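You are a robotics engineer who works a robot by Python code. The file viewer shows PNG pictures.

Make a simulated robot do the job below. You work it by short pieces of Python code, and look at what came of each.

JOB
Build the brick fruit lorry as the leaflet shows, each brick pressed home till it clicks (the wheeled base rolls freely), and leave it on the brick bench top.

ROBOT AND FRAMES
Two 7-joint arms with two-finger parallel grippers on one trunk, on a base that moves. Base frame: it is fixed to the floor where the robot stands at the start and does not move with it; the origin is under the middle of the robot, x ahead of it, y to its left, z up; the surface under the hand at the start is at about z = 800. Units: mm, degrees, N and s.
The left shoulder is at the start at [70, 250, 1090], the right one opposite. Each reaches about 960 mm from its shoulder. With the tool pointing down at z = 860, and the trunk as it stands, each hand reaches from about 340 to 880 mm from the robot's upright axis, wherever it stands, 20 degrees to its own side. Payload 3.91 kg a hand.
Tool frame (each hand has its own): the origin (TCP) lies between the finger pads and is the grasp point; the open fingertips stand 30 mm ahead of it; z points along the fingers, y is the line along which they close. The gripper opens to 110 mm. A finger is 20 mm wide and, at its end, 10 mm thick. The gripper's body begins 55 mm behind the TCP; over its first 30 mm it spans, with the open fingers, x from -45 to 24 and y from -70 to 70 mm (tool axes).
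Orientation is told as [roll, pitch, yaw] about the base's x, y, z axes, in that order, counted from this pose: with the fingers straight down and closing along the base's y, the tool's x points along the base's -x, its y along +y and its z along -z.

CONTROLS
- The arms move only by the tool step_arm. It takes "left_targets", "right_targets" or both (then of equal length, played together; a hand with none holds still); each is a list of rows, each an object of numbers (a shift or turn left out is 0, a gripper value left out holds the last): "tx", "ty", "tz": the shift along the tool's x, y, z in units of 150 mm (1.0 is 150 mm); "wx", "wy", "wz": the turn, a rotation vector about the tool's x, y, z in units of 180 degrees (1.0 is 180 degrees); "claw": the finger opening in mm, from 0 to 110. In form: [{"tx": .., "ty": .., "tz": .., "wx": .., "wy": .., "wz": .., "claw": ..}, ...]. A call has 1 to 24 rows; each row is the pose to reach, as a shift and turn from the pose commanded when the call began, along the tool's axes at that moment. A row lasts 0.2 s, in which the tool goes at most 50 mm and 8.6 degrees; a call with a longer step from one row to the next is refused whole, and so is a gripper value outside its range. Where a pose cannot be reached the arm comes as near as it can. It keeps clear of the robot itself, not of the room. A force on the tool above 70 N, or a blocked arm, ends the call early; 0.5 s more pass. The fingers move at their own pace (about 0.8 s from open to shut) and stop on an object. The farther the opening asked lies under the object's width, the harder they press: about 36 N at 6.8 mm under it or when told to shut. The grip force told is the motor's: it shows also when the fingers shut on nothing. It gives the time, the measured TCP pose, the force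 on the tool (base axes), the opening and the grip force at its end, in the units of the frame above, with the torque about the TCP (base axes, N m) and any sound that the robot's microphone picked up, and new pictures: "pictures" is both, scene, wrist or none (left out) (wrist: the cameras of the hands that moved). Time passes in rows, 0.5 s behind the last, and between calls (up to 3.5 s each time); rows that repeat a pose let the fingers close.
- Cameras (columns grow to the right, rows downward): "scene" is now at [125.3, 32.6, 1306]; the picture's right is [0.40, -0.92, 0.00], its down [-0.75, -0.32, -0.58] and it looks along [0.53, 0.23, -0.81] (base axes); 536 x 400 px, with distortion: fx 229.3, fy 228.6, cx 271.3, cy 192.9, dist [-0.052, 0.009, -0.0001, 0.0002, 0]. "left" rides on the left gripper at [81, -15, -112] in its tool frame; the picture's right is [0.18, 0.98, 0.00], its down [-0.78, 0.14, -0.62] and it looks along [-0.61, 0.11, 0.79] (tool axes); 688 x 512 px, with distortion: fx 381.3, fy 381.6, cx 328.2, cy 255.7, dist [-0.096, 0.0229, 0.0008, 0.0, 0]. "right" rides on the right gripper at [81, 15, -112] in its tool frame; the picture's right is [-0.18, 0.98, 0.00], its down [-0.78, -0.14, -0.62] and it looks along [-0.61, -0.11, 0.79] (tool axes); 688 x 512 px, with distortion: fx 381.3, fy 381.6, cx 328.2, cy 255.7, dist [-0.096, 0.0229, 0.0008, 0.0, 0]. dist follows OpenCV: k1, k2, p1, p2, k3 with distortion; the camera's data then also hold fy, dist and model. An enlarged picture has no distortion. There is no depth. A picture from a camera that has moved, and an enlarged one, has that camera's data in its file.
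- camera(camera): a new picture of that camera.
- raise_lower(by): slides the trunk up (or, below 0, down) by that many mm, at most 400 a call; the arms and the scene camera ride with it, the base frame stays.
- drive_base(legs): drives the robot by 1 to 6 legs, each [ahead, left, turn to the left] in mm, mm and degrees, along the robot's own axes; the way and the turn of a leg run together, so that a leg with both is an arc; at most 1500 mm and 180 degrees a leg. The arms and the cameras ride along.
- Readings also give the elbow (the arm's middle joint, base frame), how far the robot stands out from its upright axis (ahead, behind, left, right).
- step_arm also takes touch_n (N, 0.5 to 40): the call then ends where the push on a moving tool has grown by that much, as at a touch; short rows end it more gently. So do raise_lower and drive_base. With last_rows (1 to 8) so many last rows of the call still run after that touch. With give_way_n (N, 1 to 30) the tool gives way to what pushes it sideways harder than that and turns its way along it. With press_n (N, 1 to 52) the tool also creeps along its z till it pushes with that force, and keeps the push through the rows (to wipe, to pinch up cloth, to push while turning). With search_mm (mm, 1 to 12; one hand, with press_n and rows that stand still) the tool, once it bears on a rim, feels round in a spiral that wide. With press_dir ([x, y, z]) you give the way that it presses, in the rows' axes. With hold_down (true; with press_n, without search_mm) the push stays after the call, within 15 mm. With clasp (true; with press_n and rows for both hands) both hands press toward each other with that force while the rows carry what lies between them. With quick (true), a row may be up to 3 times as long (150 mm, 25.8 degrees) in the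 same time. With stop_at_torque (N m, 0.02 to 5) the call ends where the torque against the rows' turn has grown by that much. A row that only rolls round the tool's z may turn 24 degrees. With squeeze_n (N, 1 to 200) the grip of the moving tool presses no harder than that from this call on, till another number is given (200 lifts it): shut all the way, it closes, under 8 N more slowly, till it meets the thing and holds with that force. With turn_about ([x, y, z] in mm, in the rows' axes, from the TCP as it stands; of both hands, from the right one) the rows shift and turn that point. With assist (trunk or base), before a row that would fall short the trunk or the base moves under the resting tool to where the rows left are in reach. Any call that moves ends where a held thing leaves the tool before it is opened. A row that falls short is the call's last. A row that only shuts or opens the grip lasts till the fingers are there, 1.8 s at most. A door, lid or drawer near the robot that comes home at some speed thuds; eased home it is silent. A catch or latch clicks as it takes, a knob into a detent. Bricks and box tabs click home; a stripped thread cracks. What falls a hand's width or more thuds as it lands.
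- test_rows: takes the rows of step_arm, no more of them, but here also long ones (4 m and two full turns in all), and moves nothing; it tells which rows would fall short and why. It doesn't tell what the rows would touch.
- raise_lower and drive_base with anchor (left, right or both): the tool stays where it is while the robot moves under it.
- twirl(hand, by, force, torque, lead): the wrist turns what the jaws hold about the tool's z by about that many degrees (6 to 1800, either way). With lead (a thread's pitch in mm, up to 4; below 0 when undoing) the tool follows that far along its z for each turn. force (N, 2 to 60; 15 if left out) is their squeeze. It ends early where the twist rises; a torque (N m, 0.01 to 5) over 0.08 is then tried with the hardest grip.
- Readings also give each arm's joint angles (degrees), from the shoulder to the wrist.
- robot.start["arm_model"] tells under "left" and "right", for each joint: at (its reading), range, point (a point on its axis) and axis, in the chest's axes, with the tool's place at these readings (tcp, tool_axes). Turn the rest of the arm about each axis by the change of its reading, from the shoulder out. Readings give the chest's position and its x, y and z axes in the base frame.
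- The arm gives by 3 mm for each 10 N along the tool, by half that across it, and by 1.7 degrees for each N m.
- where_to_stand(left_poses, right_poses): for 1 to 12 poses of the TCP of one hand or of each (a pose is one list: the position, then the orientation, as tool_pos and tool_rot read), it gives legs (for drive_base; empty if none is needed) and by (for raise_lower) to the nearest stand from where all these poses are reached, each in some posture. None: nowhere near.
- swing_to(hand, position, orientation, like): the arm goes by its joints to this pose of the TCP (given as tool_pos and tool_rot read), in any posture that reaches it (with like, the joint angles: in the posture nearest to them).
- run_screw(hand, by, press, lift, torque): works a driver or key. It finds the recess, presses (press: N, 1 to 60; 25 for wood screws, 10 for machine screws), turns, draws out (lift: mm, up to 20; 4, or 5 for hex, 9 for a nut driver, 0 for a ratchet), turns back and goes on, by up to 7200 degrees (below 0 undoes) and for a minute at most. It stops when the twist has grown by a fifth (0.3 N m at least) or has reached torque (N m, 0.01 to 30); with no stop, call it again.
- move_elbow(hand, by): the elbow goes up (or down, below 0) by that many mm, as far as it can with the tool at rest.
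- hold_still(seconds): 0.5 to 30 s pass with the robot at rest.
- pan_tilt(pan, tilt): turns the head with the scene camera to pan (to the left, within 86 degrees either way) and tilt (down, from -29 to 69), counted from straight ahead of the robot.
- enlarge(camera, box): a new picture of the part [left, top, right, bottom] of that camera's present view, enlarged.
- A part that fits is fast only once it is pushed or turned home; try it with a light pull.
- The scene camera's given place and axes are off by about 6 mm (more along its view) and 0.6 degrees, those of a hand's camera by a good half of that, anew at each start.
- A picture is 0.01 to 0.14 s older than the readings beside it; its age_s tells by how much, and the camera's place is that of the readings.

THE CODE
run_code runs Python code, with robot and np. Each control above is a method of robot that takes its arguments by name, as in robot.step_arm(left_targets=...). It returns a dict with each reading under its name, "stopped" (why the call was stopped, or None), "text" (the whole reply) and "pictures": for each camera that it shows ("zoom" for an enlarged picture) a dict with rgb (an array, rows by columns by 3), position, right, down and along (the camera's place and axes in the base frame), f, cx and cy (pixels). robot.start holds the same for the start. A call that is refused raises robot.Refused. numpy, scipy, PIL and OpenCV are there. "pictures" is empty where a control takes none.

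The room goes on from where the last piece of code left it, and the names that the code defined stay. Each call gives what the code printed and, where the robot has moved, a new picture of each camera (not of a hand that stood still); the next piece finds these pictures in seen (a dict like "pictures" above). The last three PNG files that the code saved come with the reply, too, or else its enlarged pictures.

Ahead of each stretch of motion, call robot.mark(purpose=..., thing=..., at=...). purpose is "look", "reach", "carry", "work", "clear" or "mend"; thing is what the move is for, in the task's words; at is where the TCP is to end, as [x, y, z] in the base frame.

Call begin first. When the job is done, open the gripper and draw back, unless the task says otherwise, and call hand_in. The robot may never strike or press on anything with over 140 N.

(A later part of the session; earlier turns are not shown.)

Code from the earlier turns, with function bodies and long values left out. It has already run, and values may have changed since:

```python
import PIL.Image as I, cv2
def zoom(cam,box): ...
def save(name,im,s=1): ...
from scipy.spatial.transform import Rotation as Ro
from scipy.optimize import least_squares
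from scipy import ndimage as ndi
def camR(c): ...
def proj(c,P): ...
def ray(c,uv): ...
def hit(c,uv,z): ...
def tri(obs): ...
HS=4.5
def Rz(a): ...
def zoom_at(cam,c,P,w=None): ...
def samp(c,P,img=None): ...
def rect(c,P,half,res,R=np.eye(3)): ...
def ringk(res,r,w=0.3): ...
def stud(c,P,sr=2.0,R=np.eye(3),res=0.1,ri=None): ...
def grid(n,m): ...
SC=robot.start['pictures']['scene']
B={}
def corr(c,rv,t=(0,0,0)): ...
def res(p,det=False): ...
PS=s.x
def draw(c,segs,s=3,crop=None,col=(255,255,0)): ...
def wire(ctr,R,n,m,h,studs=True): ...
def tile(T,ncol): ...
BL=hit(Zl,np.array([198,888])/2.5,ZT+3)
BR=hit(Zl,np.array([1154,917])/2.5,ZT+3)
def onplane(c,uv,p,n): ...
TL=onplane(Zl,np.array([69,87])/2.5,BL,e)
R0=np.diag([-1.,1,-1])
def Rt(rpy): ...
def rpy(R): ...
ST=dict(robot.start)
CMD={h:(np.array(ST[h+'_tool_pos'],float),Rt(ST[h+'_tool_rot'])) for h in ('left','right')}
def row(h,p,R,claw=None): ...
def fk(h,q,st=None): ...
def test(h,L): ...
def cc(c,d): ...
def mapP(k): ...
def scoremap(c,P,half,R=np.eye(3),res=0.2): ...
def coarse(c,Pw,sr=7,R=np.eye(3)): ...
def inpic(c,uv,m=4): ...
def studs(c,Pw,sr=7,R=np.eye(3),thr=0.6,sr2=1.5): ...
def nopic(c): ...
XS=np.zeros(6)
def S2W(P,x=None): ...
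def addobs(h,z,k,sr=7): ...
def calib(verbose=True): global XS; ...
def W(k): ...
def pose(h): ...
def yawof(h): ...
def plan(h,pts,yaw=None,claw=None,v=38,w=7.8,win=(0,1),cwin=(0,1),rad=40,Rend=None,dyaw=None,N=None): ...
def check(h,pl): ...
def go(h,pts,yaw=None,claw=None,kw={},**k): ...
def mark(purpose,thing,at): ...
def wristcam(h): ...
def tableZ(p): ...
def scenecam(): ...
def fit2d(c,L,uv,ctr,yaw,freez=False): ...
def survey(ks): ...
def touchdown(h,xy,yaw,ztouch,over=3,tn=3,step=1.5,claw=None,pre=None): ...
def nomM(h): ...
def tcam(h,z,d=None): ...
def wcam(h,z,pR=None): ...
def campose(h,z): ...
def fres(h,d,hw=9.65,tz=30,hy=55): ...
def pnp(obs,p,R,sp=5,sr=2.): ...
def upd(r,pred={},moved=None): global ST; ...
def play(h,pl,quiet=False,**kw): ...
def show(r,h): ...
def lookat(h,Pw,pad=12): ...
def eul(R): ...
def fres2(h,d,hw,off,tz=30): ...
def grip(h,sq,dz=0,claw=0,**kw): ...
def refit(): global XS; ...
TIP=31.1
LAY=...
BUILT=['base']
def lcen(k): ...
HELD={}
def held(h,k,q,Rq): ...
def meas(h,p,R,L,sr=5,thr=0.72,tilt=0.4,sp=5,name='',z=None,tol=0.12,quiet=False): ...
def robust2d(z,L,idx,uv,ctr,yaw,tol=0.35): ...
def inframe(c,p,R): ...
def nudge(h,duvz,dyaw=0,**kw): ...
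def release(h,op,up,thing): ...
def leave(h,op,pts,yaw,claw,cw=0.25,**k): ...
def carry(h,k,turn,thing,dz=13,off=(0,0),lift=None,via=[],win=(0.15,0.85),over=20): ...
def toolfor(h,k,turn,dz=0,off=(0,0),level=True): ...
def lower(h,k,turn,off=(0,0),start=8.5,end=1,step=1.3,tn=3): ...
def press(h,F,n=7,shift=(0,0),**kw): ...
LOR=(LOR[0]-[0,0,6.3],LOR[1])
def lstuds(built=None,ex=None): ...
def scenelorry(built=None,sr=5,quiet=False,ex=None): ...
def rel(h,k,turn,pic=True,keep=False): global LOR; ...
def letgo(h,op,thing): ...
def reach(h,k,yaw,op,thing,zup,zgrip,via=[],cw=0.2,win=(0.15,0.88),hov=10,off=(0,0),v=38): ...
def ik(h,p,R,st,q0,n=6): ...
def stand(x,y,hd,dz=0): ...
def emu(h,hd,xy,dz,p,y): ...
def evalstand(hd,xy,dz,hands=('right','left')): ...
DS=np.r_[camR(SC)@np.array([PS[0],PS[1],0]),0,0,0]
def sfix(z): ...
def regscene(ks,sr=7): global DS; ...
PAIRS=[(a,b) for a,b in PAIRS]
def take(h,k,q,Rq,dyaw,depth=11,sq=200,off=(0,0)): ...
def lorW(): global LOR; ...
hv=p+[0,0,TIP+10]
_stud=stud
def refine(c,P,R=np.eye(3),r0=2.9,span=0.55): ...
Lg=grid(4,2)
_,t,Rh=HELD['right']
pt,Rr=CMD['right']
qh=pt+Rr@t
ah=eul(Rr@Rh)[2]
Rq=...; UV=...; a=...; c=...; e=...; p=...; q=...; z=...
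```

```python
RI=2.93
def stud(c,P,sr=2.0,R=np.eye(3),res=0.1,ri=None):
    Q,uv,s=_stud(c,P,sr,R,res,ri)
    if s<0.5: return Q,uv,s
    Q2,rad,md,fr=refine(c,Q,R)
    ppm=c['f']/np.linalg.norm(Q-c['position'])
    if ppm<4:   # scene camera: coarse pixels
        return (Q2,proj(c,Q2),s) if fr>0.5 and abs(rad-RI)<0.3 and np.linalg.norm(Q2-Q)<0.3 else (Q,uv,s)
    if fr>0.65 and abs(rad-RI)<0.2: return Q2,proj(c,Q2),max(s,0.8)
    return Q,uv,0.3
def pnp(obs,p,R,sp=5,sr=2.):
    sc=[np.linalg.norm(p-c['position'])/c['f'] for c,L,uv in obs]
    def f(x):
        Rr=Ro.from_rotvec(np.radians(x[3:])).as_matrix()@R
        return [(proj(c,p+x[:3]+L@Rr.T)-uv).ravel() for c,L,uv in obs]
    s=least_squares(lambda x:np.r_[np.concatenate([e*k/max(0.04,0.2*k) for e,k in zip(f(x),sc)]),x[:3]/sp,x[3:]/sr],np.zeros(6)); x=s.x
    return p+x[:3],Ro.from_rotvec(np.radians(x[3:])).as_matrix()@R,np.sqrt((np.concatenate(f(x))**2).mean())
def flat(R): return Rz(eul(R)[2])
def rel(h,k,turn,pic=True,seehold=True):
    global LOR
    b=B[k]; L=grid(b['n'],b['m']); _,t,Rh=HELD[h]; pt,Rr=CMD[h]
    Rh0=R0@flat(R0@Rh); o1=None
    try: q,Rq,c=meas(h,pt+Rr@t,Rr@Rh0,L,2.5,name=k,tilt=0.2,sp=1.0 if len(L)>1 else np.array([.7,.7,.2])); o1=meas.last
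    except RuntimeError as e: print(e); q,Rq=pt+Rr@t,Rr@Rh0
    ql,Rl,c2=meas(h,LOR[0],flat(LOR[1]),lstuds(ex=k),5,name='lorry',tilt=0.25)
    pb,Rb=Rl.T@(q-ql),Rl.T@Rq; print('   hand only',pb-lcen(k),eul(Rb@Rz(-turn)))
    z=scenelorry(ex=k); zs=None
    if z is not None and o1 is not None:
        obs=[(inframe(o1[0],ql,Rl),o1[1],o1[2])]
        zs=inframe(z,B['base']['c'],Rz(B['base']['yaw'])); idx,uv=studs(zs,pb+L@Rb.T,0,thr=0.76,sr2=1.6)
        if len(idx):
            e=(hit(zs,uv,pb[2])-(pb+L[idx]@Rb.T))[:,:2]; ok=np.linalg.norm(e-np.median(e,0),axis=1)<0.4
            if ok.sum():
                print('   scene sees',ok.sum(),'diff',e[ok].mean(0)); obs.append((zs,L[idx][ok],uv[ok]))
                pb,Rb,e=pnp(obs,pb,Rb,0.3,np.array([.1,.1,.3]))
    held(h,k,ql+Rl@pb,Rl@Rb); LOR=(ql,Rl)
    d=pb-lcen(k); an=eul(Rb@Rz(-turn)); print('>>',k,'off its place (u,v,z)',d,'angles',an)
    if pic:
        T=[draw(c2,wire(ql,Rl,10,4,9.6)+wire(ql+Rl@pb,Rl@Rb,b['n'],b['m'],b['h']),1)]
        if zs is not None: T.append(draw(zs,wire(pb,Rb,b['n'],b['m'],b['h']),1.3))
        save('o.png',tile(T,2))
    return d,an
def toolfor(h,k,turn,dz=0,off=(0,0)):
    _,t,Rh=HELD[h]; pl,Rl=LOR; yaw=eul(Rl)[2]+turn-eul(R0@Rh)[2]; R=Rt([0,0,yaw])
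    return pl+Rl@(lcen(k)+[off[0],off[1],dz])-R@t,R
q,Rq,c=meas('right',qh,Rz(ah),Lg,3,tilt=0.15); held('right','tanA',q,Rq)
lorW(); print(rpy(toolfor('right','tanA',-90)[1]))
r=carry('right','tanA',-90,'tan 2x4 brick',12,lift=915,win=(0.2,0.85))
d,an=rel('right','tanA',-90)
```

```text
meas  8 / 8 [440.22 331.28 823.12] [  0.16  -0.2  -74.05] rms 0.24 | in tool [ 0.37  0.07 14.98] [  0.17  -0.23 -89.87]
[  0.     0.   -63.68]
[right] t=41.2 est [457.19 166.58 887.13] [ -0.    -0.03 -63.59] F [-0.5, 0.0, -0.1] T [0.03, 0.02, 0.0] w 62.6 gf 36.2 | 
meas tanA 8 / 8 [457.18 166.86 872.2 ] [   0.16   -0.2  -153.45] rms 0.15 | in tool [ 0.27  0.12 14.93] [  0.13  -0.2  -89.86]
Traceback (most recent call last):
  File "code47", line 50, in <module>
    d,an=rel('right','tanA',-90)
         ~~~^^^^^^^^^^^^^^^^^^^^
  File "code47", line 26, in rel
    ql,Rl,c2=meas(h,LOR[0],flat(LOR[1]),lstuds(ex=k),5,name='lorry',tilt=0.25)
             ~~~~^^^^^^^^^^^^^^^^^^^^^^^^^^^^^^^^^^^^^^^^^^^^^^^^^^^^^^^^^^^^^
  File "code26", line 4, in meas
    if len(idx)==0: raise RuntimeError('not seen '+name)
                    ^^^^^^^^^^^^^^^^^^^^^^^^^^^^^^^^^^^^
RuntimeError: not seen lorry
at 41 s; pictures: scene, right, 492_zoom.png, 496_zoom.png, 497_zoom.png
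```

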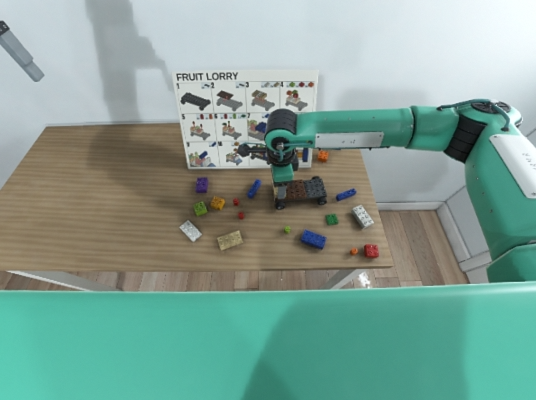

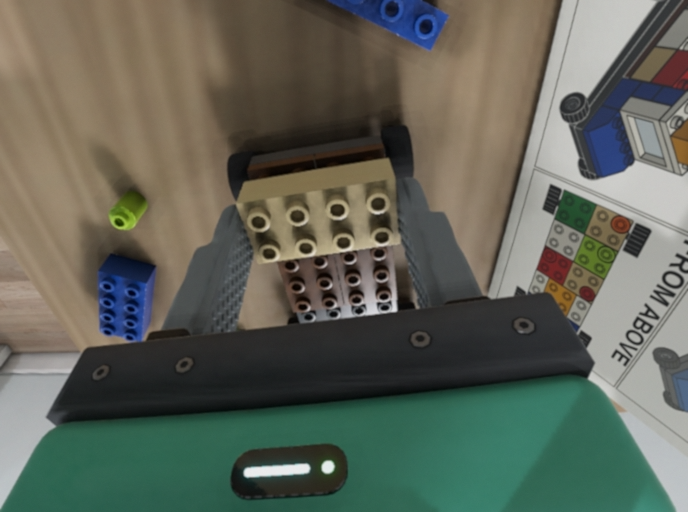

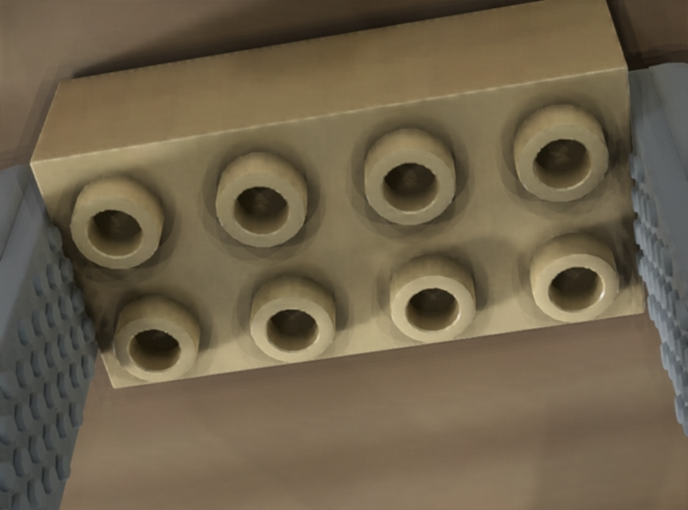

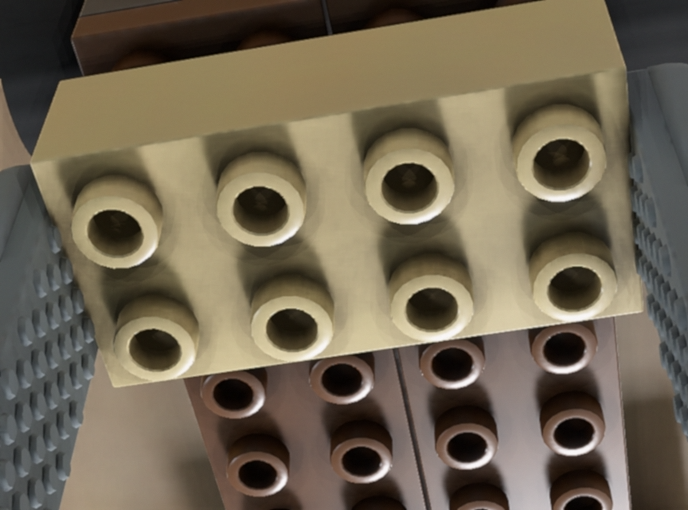

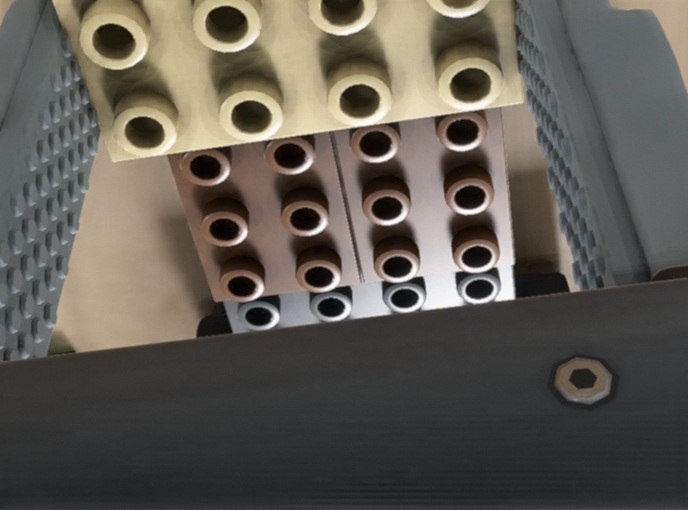

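```python
def boxhit(o,P,lo,hi):
    d=P-o; d=np.where(np.abs(d)<1e-9,1e-9,d); t1=(lo-o)/d; t2=(hi-o)/d
    tn=np.minimum(t1,t2).max(-1); tf=np.maximum(t1,t2).min(-1); return (tn<tf)&(tn<0.995)&(tf>0)
def visible(h,Pw,heldk=None,lorry=True):
    pt,Rr=CMD[h]; cam=tcam(h,robot.start['pictures'][h]); w=ST[h+'_width']; ok=np.ones(len(Pw),bool)
    for dx,dy in ((3,0),(-3,0),(0,3),(0,-3)):
        Pq=Pw+[dx,dy,0]; Pt=(Pq-pt)@Rr; o=cam['position']
        ok&=~boxhit(o,Pt,np.array([-45,-70,-90.]),np.array([24,70,-55.]))
        for s in (1,-1):
            for th,z1 in ((10,31),(14,14)):
                a,b=sorted([s*(w/2+0.3),s*(w/2+th)]); ok&=~boxhit(o,Pt,np.array([-10,a,-55.]),np.array([10,b,z1]))
        if heldk:
            k,t,Rh=HELD[h]; b=B[k]; ok&=~boxhit((o-t)@Rh,(Pt-t)@Rh,np.array([-b['n']*8,-b['m']*8,-HS-b['h']]),np.array([b['n']*8,b['m']*8,-HS]))
        if lorry:
            pl,Rl=LOR; ow=pt+Rr@o
            for k in BUILT[1:]:
                c_,n,r_,m,z=LAY[k]; ce=lcen(k); ok&=~boxhit((ow-pl)@Rl,(Pq-pl)@Rl,ce+[-n*8,-m*8,-HS-B[k]['h']],ce+[n*8,m*8,-HS])
    uv=proj(cam,(Pw-pt)@Rr); ok&=(uv[:,0]>10)&(uv[:,0]<678)&(uv[:,1]>10)&(uv[:,1]<502)
    return ok
L=lstuds(ex='tanA'); Pw=LOR[0]+L@LOR[1].T; v=visible('right',Pw,'tanA'); print(L[v].tolist())
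z=lookat('right',Pw[v],8); c=wcam('right',z); d=coarse(c,Pw[v],5); print(d)
for P in Pw[v]:
    Q,uv,s=_stud(c,P+d,1.5); Q2,rad,md,fr=refine(c,Q); print((Q-P)[:2],(Q2-Q)[:2],round(rad,2),round(md,3),round(fr,2),round(s,2))
```

```text
[[-24.0, -24.0, 6.4], [-24.0, -8.0, 6.4], [-24.0, 8.0, 6.4], [-24.0, 24.0, 6.4], [-8.0, -24.0, 6.4], [-8.0, -8.0, 6.4], [-8.0, 8.0, 6.4], [-8.0, 24.0, 6.4], [8.0, -24.0, 6.4], [8.0, -8.0, 6.4], [8.0, 8.0, 6.4], [8.0, 24.0, 6.4]]
[-0.6 -0.8  0. ]
[-0.6  -0.69] [-0.01 -0.09] 3.07 0.044 0.8 0.89
[-0.5  -0.66] [-0.03 -0.08] 3.08 0.038 0.75 0.89
[-0.5  -0.57] [ 0.02 -0.07] 3.09 0.026 0.92 0.88
[-0.47 -0.55] [ 0.04 -0.05] 3.09 0.025 0.94 0.88
[-0.58 -0.76] [-0.01 -0.09] 3.08 0.033 0.77 0.9
[-0.5  -0.73] [ 0.   -0.07] 3.08 0.026 0.88 0.9
[-0.49 -0.65] [-0.   -0.06] 3.09 0.022 0.95 0.9
[-0.46 -0.62] [ 0.01 -0.04] 3.09 0.021 0.95 0.9
[-0.56 -0.83] [-0.01 -0.07] 3.07 0.041 0.78 0.91
[-0.5 -0.8] [-0.01 -0.07] 3.08 0.023 0.95 0.91
[-0.47 -0.72] [-0.02 -0.03] 3.07 0.02 0.97 0.91
[-0.46 -0.7 ] [ 0.   -0.01] 3.08 0.001 1.0 0.9
at 41 s; pictures: 499_zoom.png
```

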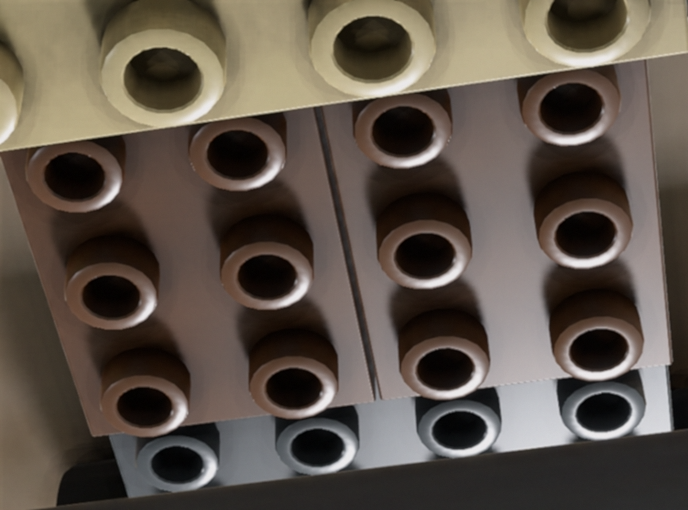

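```python
RI=3.0
def stud(c,P,sr=2.0,R=np.eye(3),res=0.1,ri=None):
    Q,uv,s=_stud(c,P,sr,R,res,ri)
    if s<0.45: return Q,uv,s
    Q2,rad,md,fr=refine(c,Q,R,3.0)
    ppm=c['f']/np.linalg.norm(Q-c['position'])
    if ppm<3: return (Q2,proj(c,Q2),s) if fr>0.5 and abs(rad-RI)<0.3 and np.linalg.norm(Q2-Q)<0.3 else (Q,uv,s)
    if fr>0.62 and abs(rad-RI)<0.25: return Q2,proj(c,Q2),max(s,0.8)
    return Q,uv,0.3
def rel(h,k,turn,pic=True):
    global LOR
    b=B[k]; L=grid(b['n'],b['m']); _,t,Rh=HELD[h]; pt,Rr=CMD[h]
    Rh0=R0@flat(R0@Rh); o1=None; q,Rq=pt+Rr@t,Rr@Rh0
    v=visible(h,q+L@Rq.T)
    try:
        if v.sum()==0: raise RuntimeError('held studs hidden')
        q,Rq,c=meas(h,q,Rq,L[v],2.5,name=k,tilt=0.15,sp=1.0 if v.sum()>1 else np.array([.7,.7,.2])); o1=meas.last
    except RuntimeError as e: print(e)
    Ll=lstuds(ex=None); Ll=Ll[visible(h,LOR[0]+Ll@LOR[1].T,k)]
    ql,Rl,c2=meas(h,LOR[0],flat(LOR[1]),Ll,4,name='lorry',tilt=0.2)
    pb,Rb=Rl.T@(q-ql),Rl.T@Rq; print('   hand only',pb-lcen(k),eul(Rb@Rz(-turn)))
    z=scenelorry(ex=k); zs=None
    if z is not None and o1 is not None:
        obs=[(inframe(o1[0],ql,Rl),o1[1],o1[2])]
        zs=inframe(z,B['base']['c'],Rz(B['base']['yaw'])); idx,uv=studs(zs,pb+L@Rb.T,0,thr=0.76,sr2=1.6)
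        if len(idx):
            e=(hit(zs,uv,pb[2])-(pb+L[idx]@Rb.T))[:,:2]; ok=np.linalg.norm(e-np.median(e,0),axis=1)<0.4
            if ok.sum():
                print('   scene sees',ok.sum(),'diff',e[ok].mean(0)); obs.append((zs,L[idx][ok],uv[ok]))
                pb,Rb,e=pnp(obs,pb,Rb,0.3,np.array([.1,.1,.3]))
    held(h,k,ql+Rl@pb,Rl@Rb); LOR=(ql,Rl)
    d=pb-lcen(k); an=eul(Rb@Rz(-turn)); print('>>',k,'off its place (u,v,z)',d,'angles',an)
    if pic:
        T=[draw(c2,wire(ql,Rl,10,4,9.6)+wire(ql+Rl@pb,Rl@Rb,b['n'],b['m'],b['h']),1)]
        if zs is not None: T.append(draw(zs,wire(pb,Rb,b['n'],b['m'],b['h']),1.3))
        save('o.png',tile(T,2))
    return d,an
d,an=rel('right','tanA',-90)
assert np.abs(d[:2]).max()<4
r=lower('right','tanA',-90,(0.2,0),start=7.5)
d,an=rel('right','tanA',-90)
```

```text
meas tanA 8 / 8 [457.18 166.87 872.21] [   0.12   -0.17 -153.43] rms 0.17 | in tool [ 0.28  0.12 14.91] [  0.1   -0.17 -89.84]
meas lorry 12 / 12 [484.85 109.15 835.51] [ -0.22   0.07 -63.63] rms 0.1 | in tool [-63.71  -0.76  51.64] [-0.22  0.09 -0.04]
   hand only [-0.04  0.7  11.03] [ 0.05 -0.19  0.2 ]
scene: lorry hidden
>> tanA off its place (u,v,z) [-0.04  0.7  11.03] angles [ 0.05 -0.19  0.2 ]
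[right] t=43.3 est [456.7  166.14 878.86] [  0.02  -0.04 -63.82] F [0.5, 1.0, -0.5] T [0.02, -0.02, 0.02] w 62.6 gf 36.0 | stopped in row 7 (right hand): the force on the tool changed by as much as was asked; the commanded pose now lies on the row's line, as far along as the tool got
meas tanA 8 / 8 [456.69 166.42 863.92] [   0.16   -0.14 -153.66] rms 0.17 | in tool [ 0.26  0.11 14.94] [  0.12  -0.16 -89.84]
meas lorry 8 / 8 [484.97 109.   834.81] [ -0.21   0.06 -63.62] rms 0.11 | in tool [-63.72   0.14  44.09] [-0.23  0.1   0.2 ]
   hand only [-0.03  0.08  3.44] [ 0.07 -0.22 -0.04]
scene: lorry hidden
>> tanA off its place (u,v,z) [-0.03  0.08  3.44] angles [ 0.07 -0.22 -0.04]
at 43 s; pictures: scene, right, o.png
```

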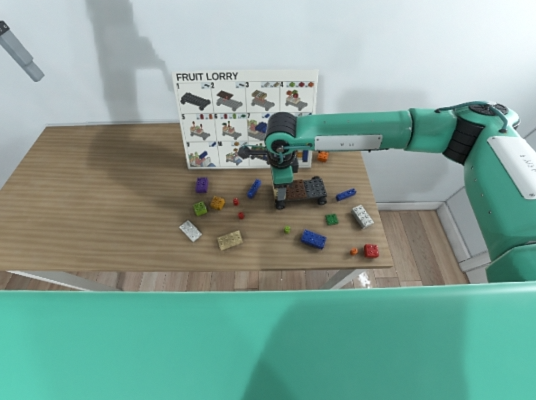

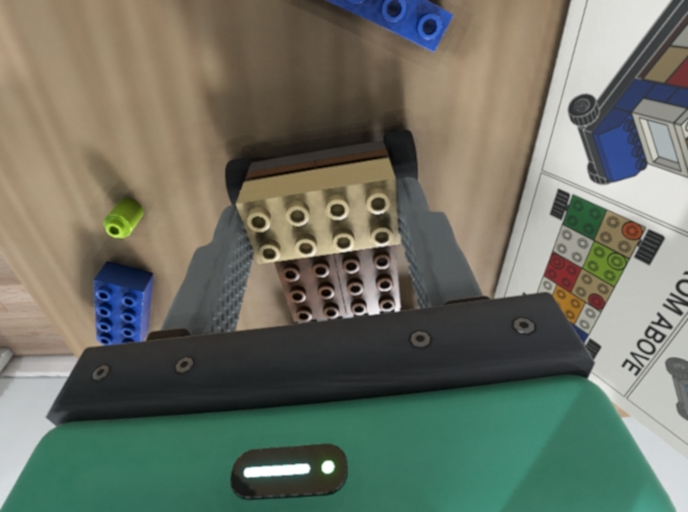

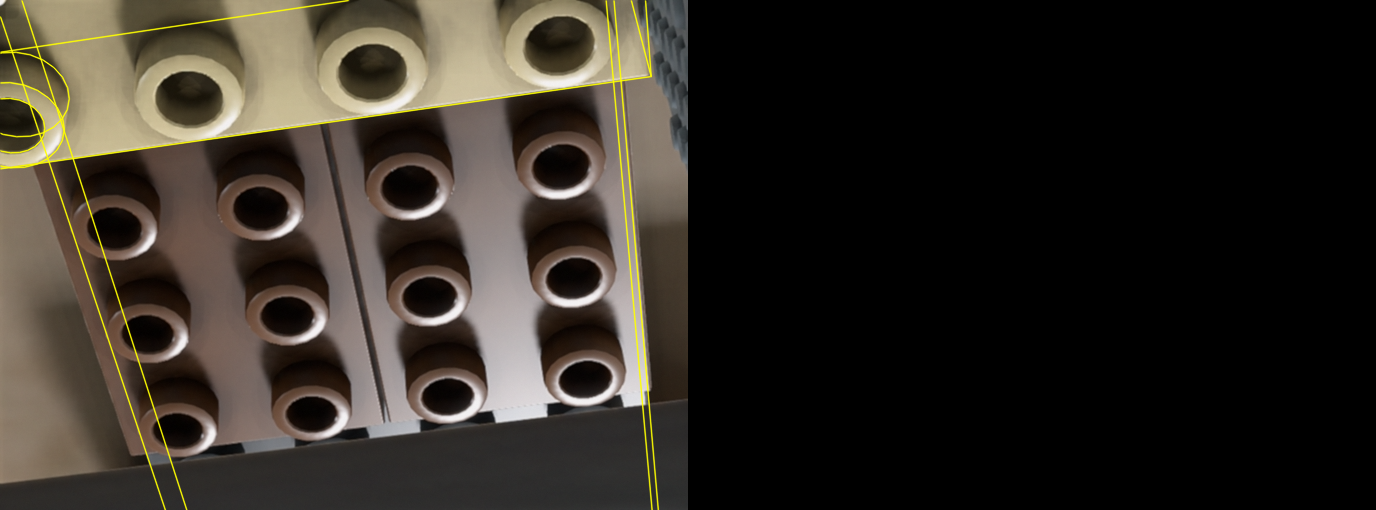

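```python
mark('work','tan 2x4 brick',toolfor('right','tanA',-90)[0])
r=press('right',34,7)
d,an=rel('right','tanA',-90,pic=False)
b=B['base']; sc=scenecam(); z=sfix(zoom_at('scene',sc,b['c']+[0,0,20])); L=lstuds(None,'tanA'); Pw=b['c']+L@Rz(b['yaw']).T
print(coarse(z,Pw,5),[round(stud(z,P,1.5)[2],2) for P in Pw])
save('o.png',draw(z,wire(b['c'],Rz(b['yaw']),10,4,9.6),2))
```

```text
[right] t=44.8 est [454.5  169.44 875.29] [  0.08   0.07 -63.83] F [-2.7, -1.0, 33.7] T [-0.04, 0.11, -0.08] w 62.6 gf 35.9 | heard: click
meas tanA 8 / 8 [454.5  169.76 860.38] [   0.05   -0.07 -153.66] rms 0.15 | in tool [ 0.26  0.12 14.91] [  0.12  -0.15 -89.83]
meas lorry 8 / 8 [482.72 112.38 834.97] [ -0.33  -0.05 -63.64] rms 0.13 | in tool [-63.72   0.1   40.24] [-0.42 -0.12  0.19]
   hand only [ 0.08  0.05 -0.13] [ 0.26  0.01 -0.03]
scene: lorry hidden
>> tanA off its place (u,v,z) [ 0.08  0.05 -0.13] angles [ 0.26  0.01 -0.03]
[-3.8  2.6  0. ] [0.07, 0.06, 0.05, 0.03, 0.09, 0.06, 0.0, 0.12, 0.09, 0.11, 0.12, 0.15, 0.15, 0.12, 0.13, 0.27, 0.1, 0.08, 0.1, 0.12, 0.07, 0.07, 0.08, 0.13, 0.09, 0.1, 0.09, 0.09, 0.27, 0.27, 0.27, 0.39]
at 45 s; pictures: scene, right, o.png
```

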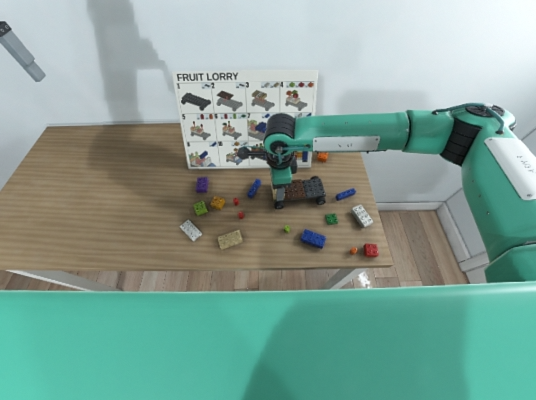

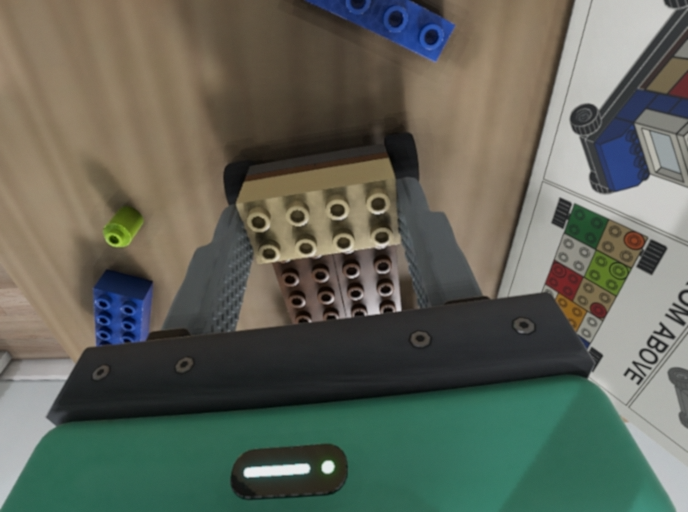

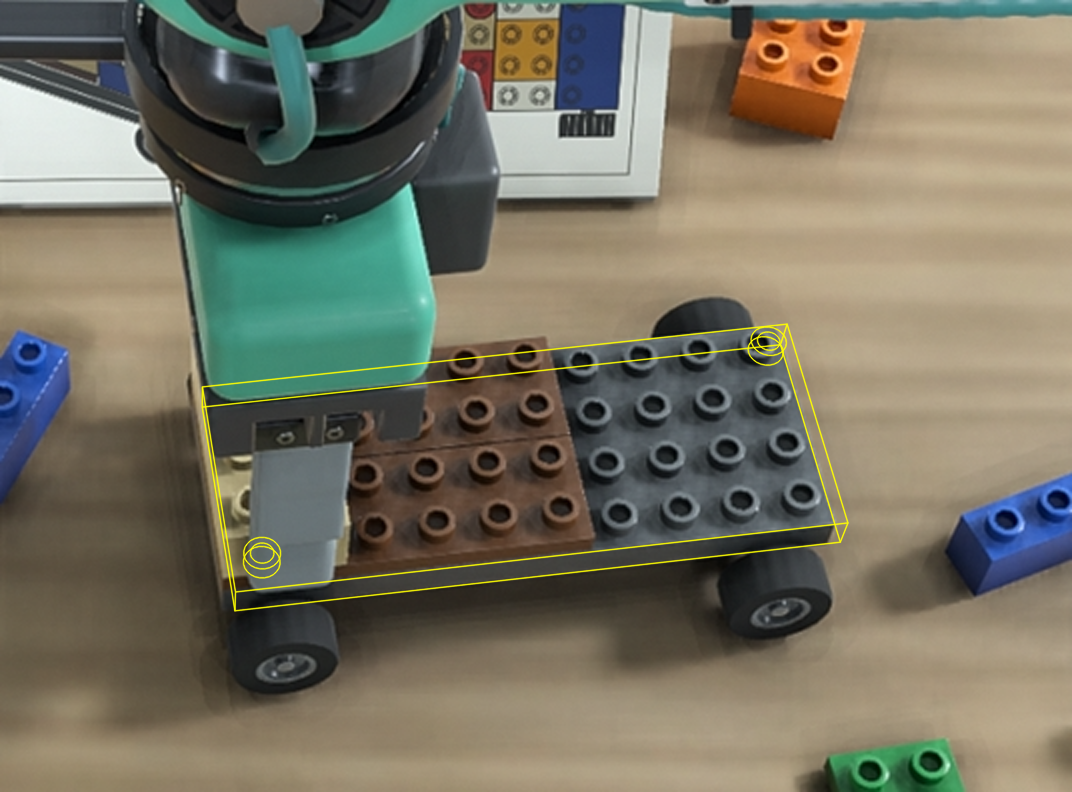

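```python
d=coarse(z,Pw,5); print([round(stud(z,P+d,1.5)[2],2) for P in Pw]); print(z['f']/np.linalg.norm(Pw[0]-z['position']))
print(studs(z,Pw,5,thr=0.76)[0])
BUILT.append('tanA')
letgo('right',72,'tan 2x4 brick')
```

```text
[0.43, 0.37, 0.26, 0.04, 0.46, 0.37, 0.18, 0.14, 0.49, 0.53, 0.5, 0.42, 0.61, 0.46, 0.54, 0.55, 0.59, 0.64, 0.57, 0.5, 0.71, 0.63, 0.61, 0.65, 0.7, 0.72, 0.69, 0.67, 0.77, 0.73, 0.7, 0.67]
1.9678034200540593
[28]
[right] t=46.0 est [455.16 166.9  873.93] [  0.12   0.12 -63.83] F [-0.1, -0.5, 0.6] T [0.0, 0.01, -0.01] w 72.2 gf 0.0 |
at 46 s; pictures: scene, right
```

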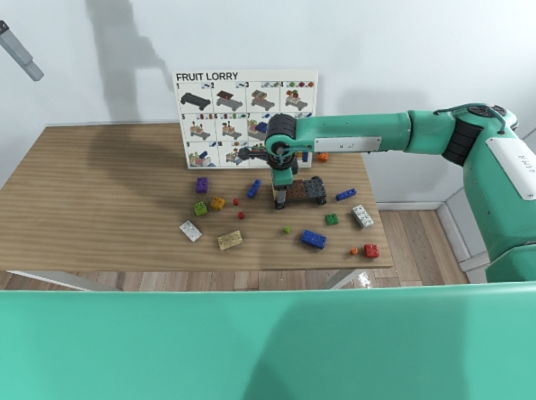

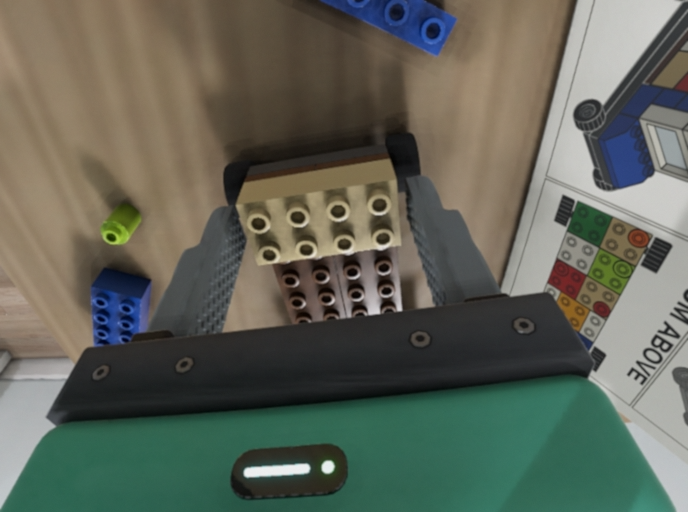

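```python
def scenelorry(built=None,sr=6,quiet=False,ex=None):
    b=B['base']; sc=scenecam(); z=sfix(zoom_at('scene',sfix(sc),b['c']+[0,0,20])); L=lstuds(built,ex)
    idx,uv=studs(z,b['c']+L@Rz(b['yaw']).T,sr,thr=0.5)
    if len(idx)<5: print('scene: lorry hidden'); return None
    c_,a_,e,idx,uv=robust2d(z,L,idx,uv,b['c'],b['yaw'],0.45)
    if not quiet: print('scene lorry',len(idx),'moved',(Rz(b['yaw']).T@(c_-b['c']))[:2],round(a_-b['yaw'],2),'rms',round(e,2))
    if len(idx)<5: return None
    b['c'],b['yaw']=c_,a_
    return z
def obstacles(skip=()):
    O=[]; pl,Rl=LOR; Rl=flat(Rl)
    for k,b in B.items():
        if k in skip: continue
        if k in BUILT:
            c_,n,r_,m,z=LAY[k]; ce=pl+Rl@lcen(k); R=Rl
        else: ce,a=W(k); R=Rz(a); n,m=b['n'],b['m']
        lo=np.array([-n*8,-m*8,-HS-b['h']]); hi=np.array([n*8,m*8,-HS])
        O.append((k+' studs',ce,R,np.array([-n*8+3.3,-m*8+3.3,-HS]),np.array([n*8-3.3,m*8-3.3,0])))
        if k=='slope': hi=hi+([16,0,0] if k in BUILT else [0,16,0])
        O.append((k,ce,R,lo,hi))
    for s in (1,-1): O.append(('wheel',pl+Rl@np.array([s*65,0,0]),Rl,np.array([-14,-47,-36.]),np.array([14,47,-8.])))
    a,b_,c_=S2W(BL),S2W(BR),S2W(TL); ex=(b_-a)/np.linalg.norm(b_-a); ey=(c_-a)/np.linalg.norm(c_-a)
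    O.append(('leaflet',a,np.array([ex,ey,np.cross(ex,ey)]).T,np.array([0,0,-150.]),np.array([424,302,0.])))
    return O
def boxpts(lo,hi,st=6):
    g=[np.linspace(a,b,max(2,int((b-a)/st)+2)) for a,b in zip(lo,hi)]; P=np.stack(np.meshgrid(*g),-1).reshape(-1,3)
    return P[((P==lo)|(P==hi)).any(1)]
def handpts(h,w,k=None):
    P=[]
    for s in (1,-1):
        for th,z0,z1 in ((10.5,14,TIP),(15,-55,14)):
            a,b=sorted([s*w/2,s*(w/2+th)]); P.append(boxpts([-10,a,z0],[10,b,z1],5))
    P.append(boxpts([-45,-72,-130],[30,72,-55],15)); P.append(boxpts([55,-40,-150],[110,40,-95],15)); P.append(boxpts([-55,-55,-250],[55,55,-130],20))
    if k:
        _,t,Rh=HELD[h]; b=B[k]; P.append(t+boxpts([-b['n']*8,-b['m']*8,-HS-b['h']],[b['n']*8,b['m']*8+(16 if k=='slope' else 0),-HS],4)@Rh.T)
    return np.vstack(P)
def clearance(h,pl,k=None,skip=(),start=2,w=None):
    O=obstacles(tuple(skip)+((k,) if k else ())); w=w or ST[h+'_width']; out={}; prev=CMD[h]
    for i,(p,R,cl) in enumerate(pl):
        if cl is not None and not k: w=cl
        if i>=start:
            Ph=handpts(h,w,k)
            for f in (0.5,1):
                Rm=Ro.from_rotvec(Ro.from_matrix(R@prev[1].T).as_rotvec()*f).as_matrix()@prev[1]; P=prev[0]+(p-prev[0])*f+Ph@Rm.T
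                for nm,ce,Ro_,lo,hi in O:
                    Q=(P-ce)@Ro_; d=np.maximum(lo-Q,Q-hi); dd=np.where(d.max(1)>0,np.linalg.norm(np.maximum(d,0),axis=1),d.max(1)).min()
                    nm=nm.replace(' studs','')
                    if dd<out.get(nm,(99,))[0]: out[nm]=(round(float(dd),1),i)
        prev=(p,R)
    o={a:b for a,b in sorted(out.items(),key=lambda x:x[1]) if b[0]<14}; print('clearance (mm,row of %d)'%len(pl),o); return min([b[0] for b in o.values()]+[14])
def go(h,pts,yaw=None,claw=None,kw={},k=None,skip=(),minc=1.5,start=2,**a):
    pl=plan(h,pts,yaw,claw,**a)
    if clearance(h,pl,k,skip,start)<minc: raise RuntimeError('too close')
    if not check(h,pl): raise RuntimeError('not in reach')
    return play(h,pl,**kw)
def carry(h,k,turn,thing,dz=10,off=(0,0),lift=915,via=[],win=(0.2,0.85),over=25,rad=30,**a):
    pT,RT=toolfor(h,k,turn,dz,off); mark('carry',thing,toolfor(h,k,turn)[0]); p0=CMD[h][0]; print('place yaw',rpy(RT)[2].round(1))
    pts=[np.array([p0[0],p0[1],lift])]+via+[np.array([pT[0],pT[1],pT[2]+over]),pT]
    return go(h,pts,rpy(RT)[2],win=win,k=k,rad=rad,**a)
def reach(h,k,dyaw,op,thing,zup,via=[],cw=0.2,win=(0.18,0.88),hov=10,over=35,off=(0,0),**a_):
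    p,a=W(k); p0=CMD[h][0]; hv=p+Rz(a)@np.array([off[0],off[1],0.])+[0,0,TIP+hov]; mark('reach',thing,p+[0,0,TIP-HS-11])
    r=go(h,[np.array([p0[0],p0[1],zup])]+via+[hv+[0,0,over],hv],a+dyaw,op,cwin=(cw,1),win=win,rad=30,**a_)
    b=B[k]; L=grid(b['n'],b['m']); v=visible(h,p+L@Rz(a).T)
    q,Rq,c=meas(h,p,Rz(a),L[v],name=k,sp=5 if v.sum()>1 else np.array([5,5,0.6]),tilt=0.15); print('   vs map',q-p,round(eul(Rq)[2]-a,2))
    save('o.png',draw(c,wire(q,Rq,b['n'],b['m'],b['h']),1))
    assert np.linalg.norm(q-p)<5 and len(meas.last[1])>=min(3,v.sum())
    return q,Rq
def take(h,k,q,Rq,dyaw,depth=11,sq=200,off=(0,0)):
    a=eul(Rq)[2]; R=Rt([0,0,a+dyaw]); tgt=q+Rz(a)@np.array([off[0],off[1],0.])+[0,0,TIP-HS-depth]; p0=CMD[h][0]
    pl=[(np.array([tgt[0],tgt[1],p0[2]+(tgt[2]-p0[2])*f]),R,None) for f in (0.25,0.62,0.9,1)]
    if clearance(h,pl,None,(),0)<1.5: raise RuntimeError('too close')
    r=play(h,pl+[(tgt,R,0)],squeeze_n=sq)
    b=B[k]; L=grid(b['n'],b['m']); L=L[visible(h,q+L@Rq.T)]
    q2,Rq2,c=meas(h,q,flat(Rq),L,3,name=k,tilt=0.15,sp=3 if len(L)>1 else np.array([2,2,0.4])); held(h,k,q2,Rq2)
    save('o.png',draw(c,wire(q2,Rq2,b['n'],b['m'],b['h']),1)); return r
scenelorry(); lorW()
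q,Rq=reach('right','white',-90,78,'white 2x4 brick',920)
r=take('right','white',q,Rq,-90)
scenelorry(); lorW()
```

```text
scene: lorry hidden
clearance (mm,row of 11) {}
[right] t=49.2 est [469.55 -92.3  863.89] [  0.     0.08 -47.3 ] F [0.2, -0.4, -0.2] T [0.02, -0.02, -0.01] w 78.1 gf 0.1 | 
meas white 8 / 8 [467.86 -92.82 822.09] [-0.05  0.13 42.81] rms 0.14 | in tool [ 0.71 -1.59 41.81] [-0.13  0.13 90.11]
   vs map [ 0.98 -0.51 -0.86] 0.08
clearance (mm,row of 4) {'white': (6.7, 3)}
[right] t=51.5 est [467.51 -92.65 837.9 ] [ -0.13  -0.06 -47.22] F [0.0, 0.0, -0.5] T [0.0, 0.0, -0.01] w 62.6 gf 35.7 | 
meas white 8 / 8 [468.18 -93.36 822.79] [ 0.07  0.15 42.68] rms 0.13 | in tool [-0.96  0.04 15.11] [ 0.13  0.02 89.9 ]
scene: lorry hidden
at 52 s; pictures: scene, right, o.png
```

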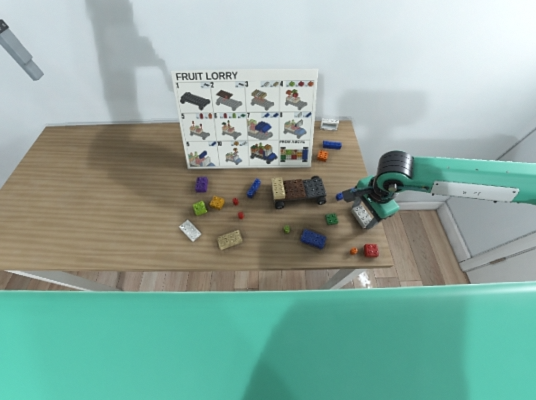

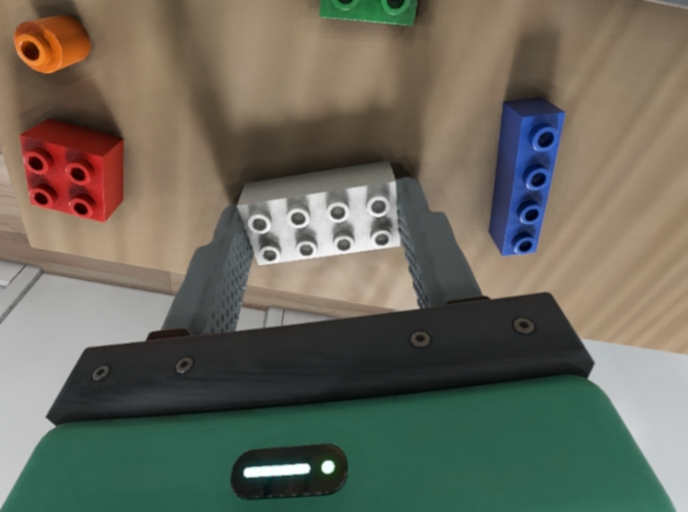

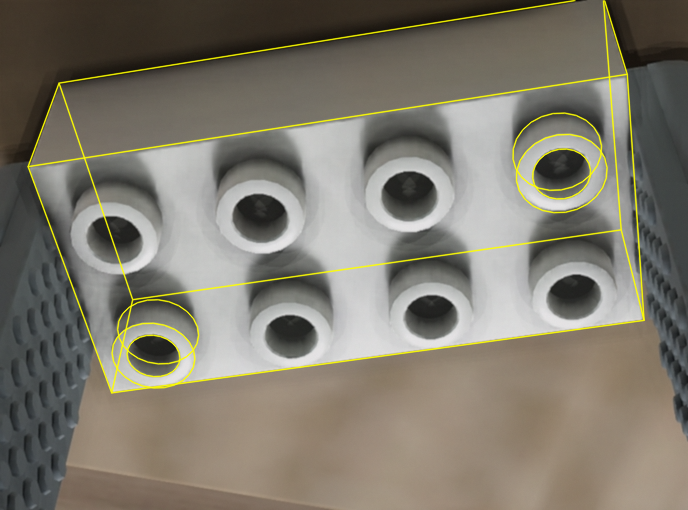

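```python
b=B['base']; sc=scenecam(); z=sfix(zoom_at('scene',sfix(sc),b['c']+[0,0,20])); L=lstuds(); Pw=b['c']+L@Rz(b['yaw']).T
d=coarse(z,Pw,6); print(d, b, nopic(sc))
print([(round(_stud(z,P+d,1.5)[2],2)) for P in Pw])
t=np.linspace(0,2*np.pi,20)
save('o.png',draw(z,[P+np.c_[3*np.cos(t),3*np.sin(t),0*t] for P in Pw],2.5))
```

```text
[-6.   0.8  0. ] {'n': 10, 'm': 4, 'h': 31.6, 'c': array([479.56, 114.28, 837.6 ]), 'yaw': np.float64(-62.392848384141054)} {'position': array([  90.9,   63.7, 1423.3]), 'right': array([ 0.34, -0.94,  0.  ]), 'down': array([-0.8 , -0.29, -0.53]), 'along': array([ 0.5 ,  0.18, -0.85]), 'f': 229.3, 'cx': 271.3, 'cy': 192.9, 'fy': 228.6, 'dist': array([-0.05,  0.01, -0.  ,  0.  ,  0.  ]), 'model': 'radial', 'age_s': 0.015}
[0.27, 0.43, 0.36, 0.43, 0.32, 0.37, 0.34, 0.44, 0.39, 0.58, 0.62, 0.56, 0.31, 0.45, 0.43, 0.44, 0.39, 0.46, 0.46, 0.46, 0.35, 0.42, 0.39, 0.41, 0.39, 0.38, 0.38, 0.41, 0.3, 0.4, 0.37, 0.42, 0.31, 0.37, 0.4, 0.4, 0.31, 0.32, 0.35, 0.35]
at 52 s; pictures: o.png
```

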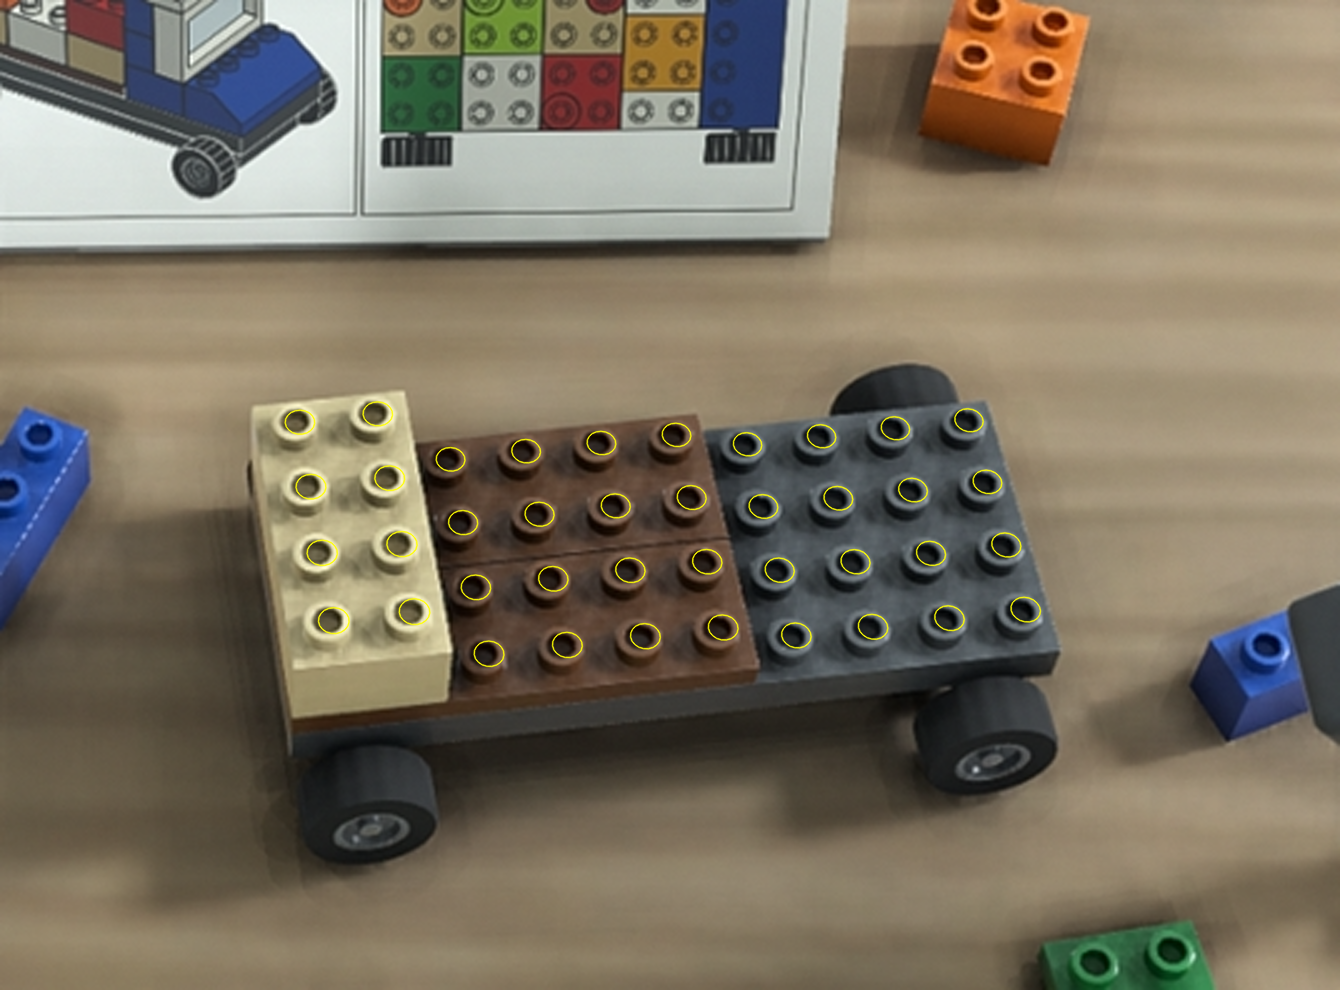

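```python
def coarse(c,Pw,sr=7,R=np.eye(3)):
    res=0.2; k=int(sr/res); A=0; zs=Pw[:,2]; o=np.argsort(zs); grp=np.split(o,np.where(np.diff(zs[o])>2.5)[0]+1)
    for gi in grp:
        P=Pw[gi]; ctr=P.mean(0); L=P-ctr; S,g=scoremap(c,ctr,np.abs(L[:,:2]).max()+sr+6,R,res); S=ndi.maximum_filter(np.maximum(S,0),3)
        for q in L:
            j=int(round((q[0]-g[0])/res)); i=int(round((q[1]-g[0])/res)); A=A+S[i-k:i+k+1,j-k:j+k+1]**2
    i,j=np.unravel_index(A.argmax(),A.shape); return np.array([(j-k)*res,(i-k)*res,0])
scenelorry(); lorW()
r=carry('right','white',90,'white 2x4 brick',10,(4,0),lift=905,over=22)
d,an=rel('right','white',90)
```

```text
scene lorry 40 moved [-1.12 -0.07] -0.21 rms 0.11
place yaw -63.7
clearance (mm,row of 10) {'tanA': (3.9, 9), 'brownA': (5.5, 9), 'brownB': (5.5, 9), 'base': (11.9, 9)}
[right] t=54.0 est [469.93 136.5  885.44] [  0.07   0.05 -63.53] F [0.2, 0.2, 0.3] T [0.0, 0.01, -0.02] w 62.6 gf 35.8 | 
meas white 8 / 8 [470.47 135.59 870.21] [ 0.11  0.   26.34] rms 0.08 | in tool [-1.07  0.06 15.23] [ 0.07  0.08 89.86]
meas lorry 16 / 16 [484.09 109.86 834.67] [ -0.28  -0.09 -63.93] rms 0.11 | in tool [-30.2    0.73  50.74] [-0.36 -0.14 -0.4 ]
   hand only [ 2.96 -1.1   9.98] [0.28 0.2  0.27]
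scene lorry 27 moved [-0.07 -0.  ] -0.01 rms 0.1
>> white off its place (u,v,z) [ 2.96 -1.1   9.98] angles [0.28 0.2  0.27]
at 54 s; pictures: scene, right, o.png
```

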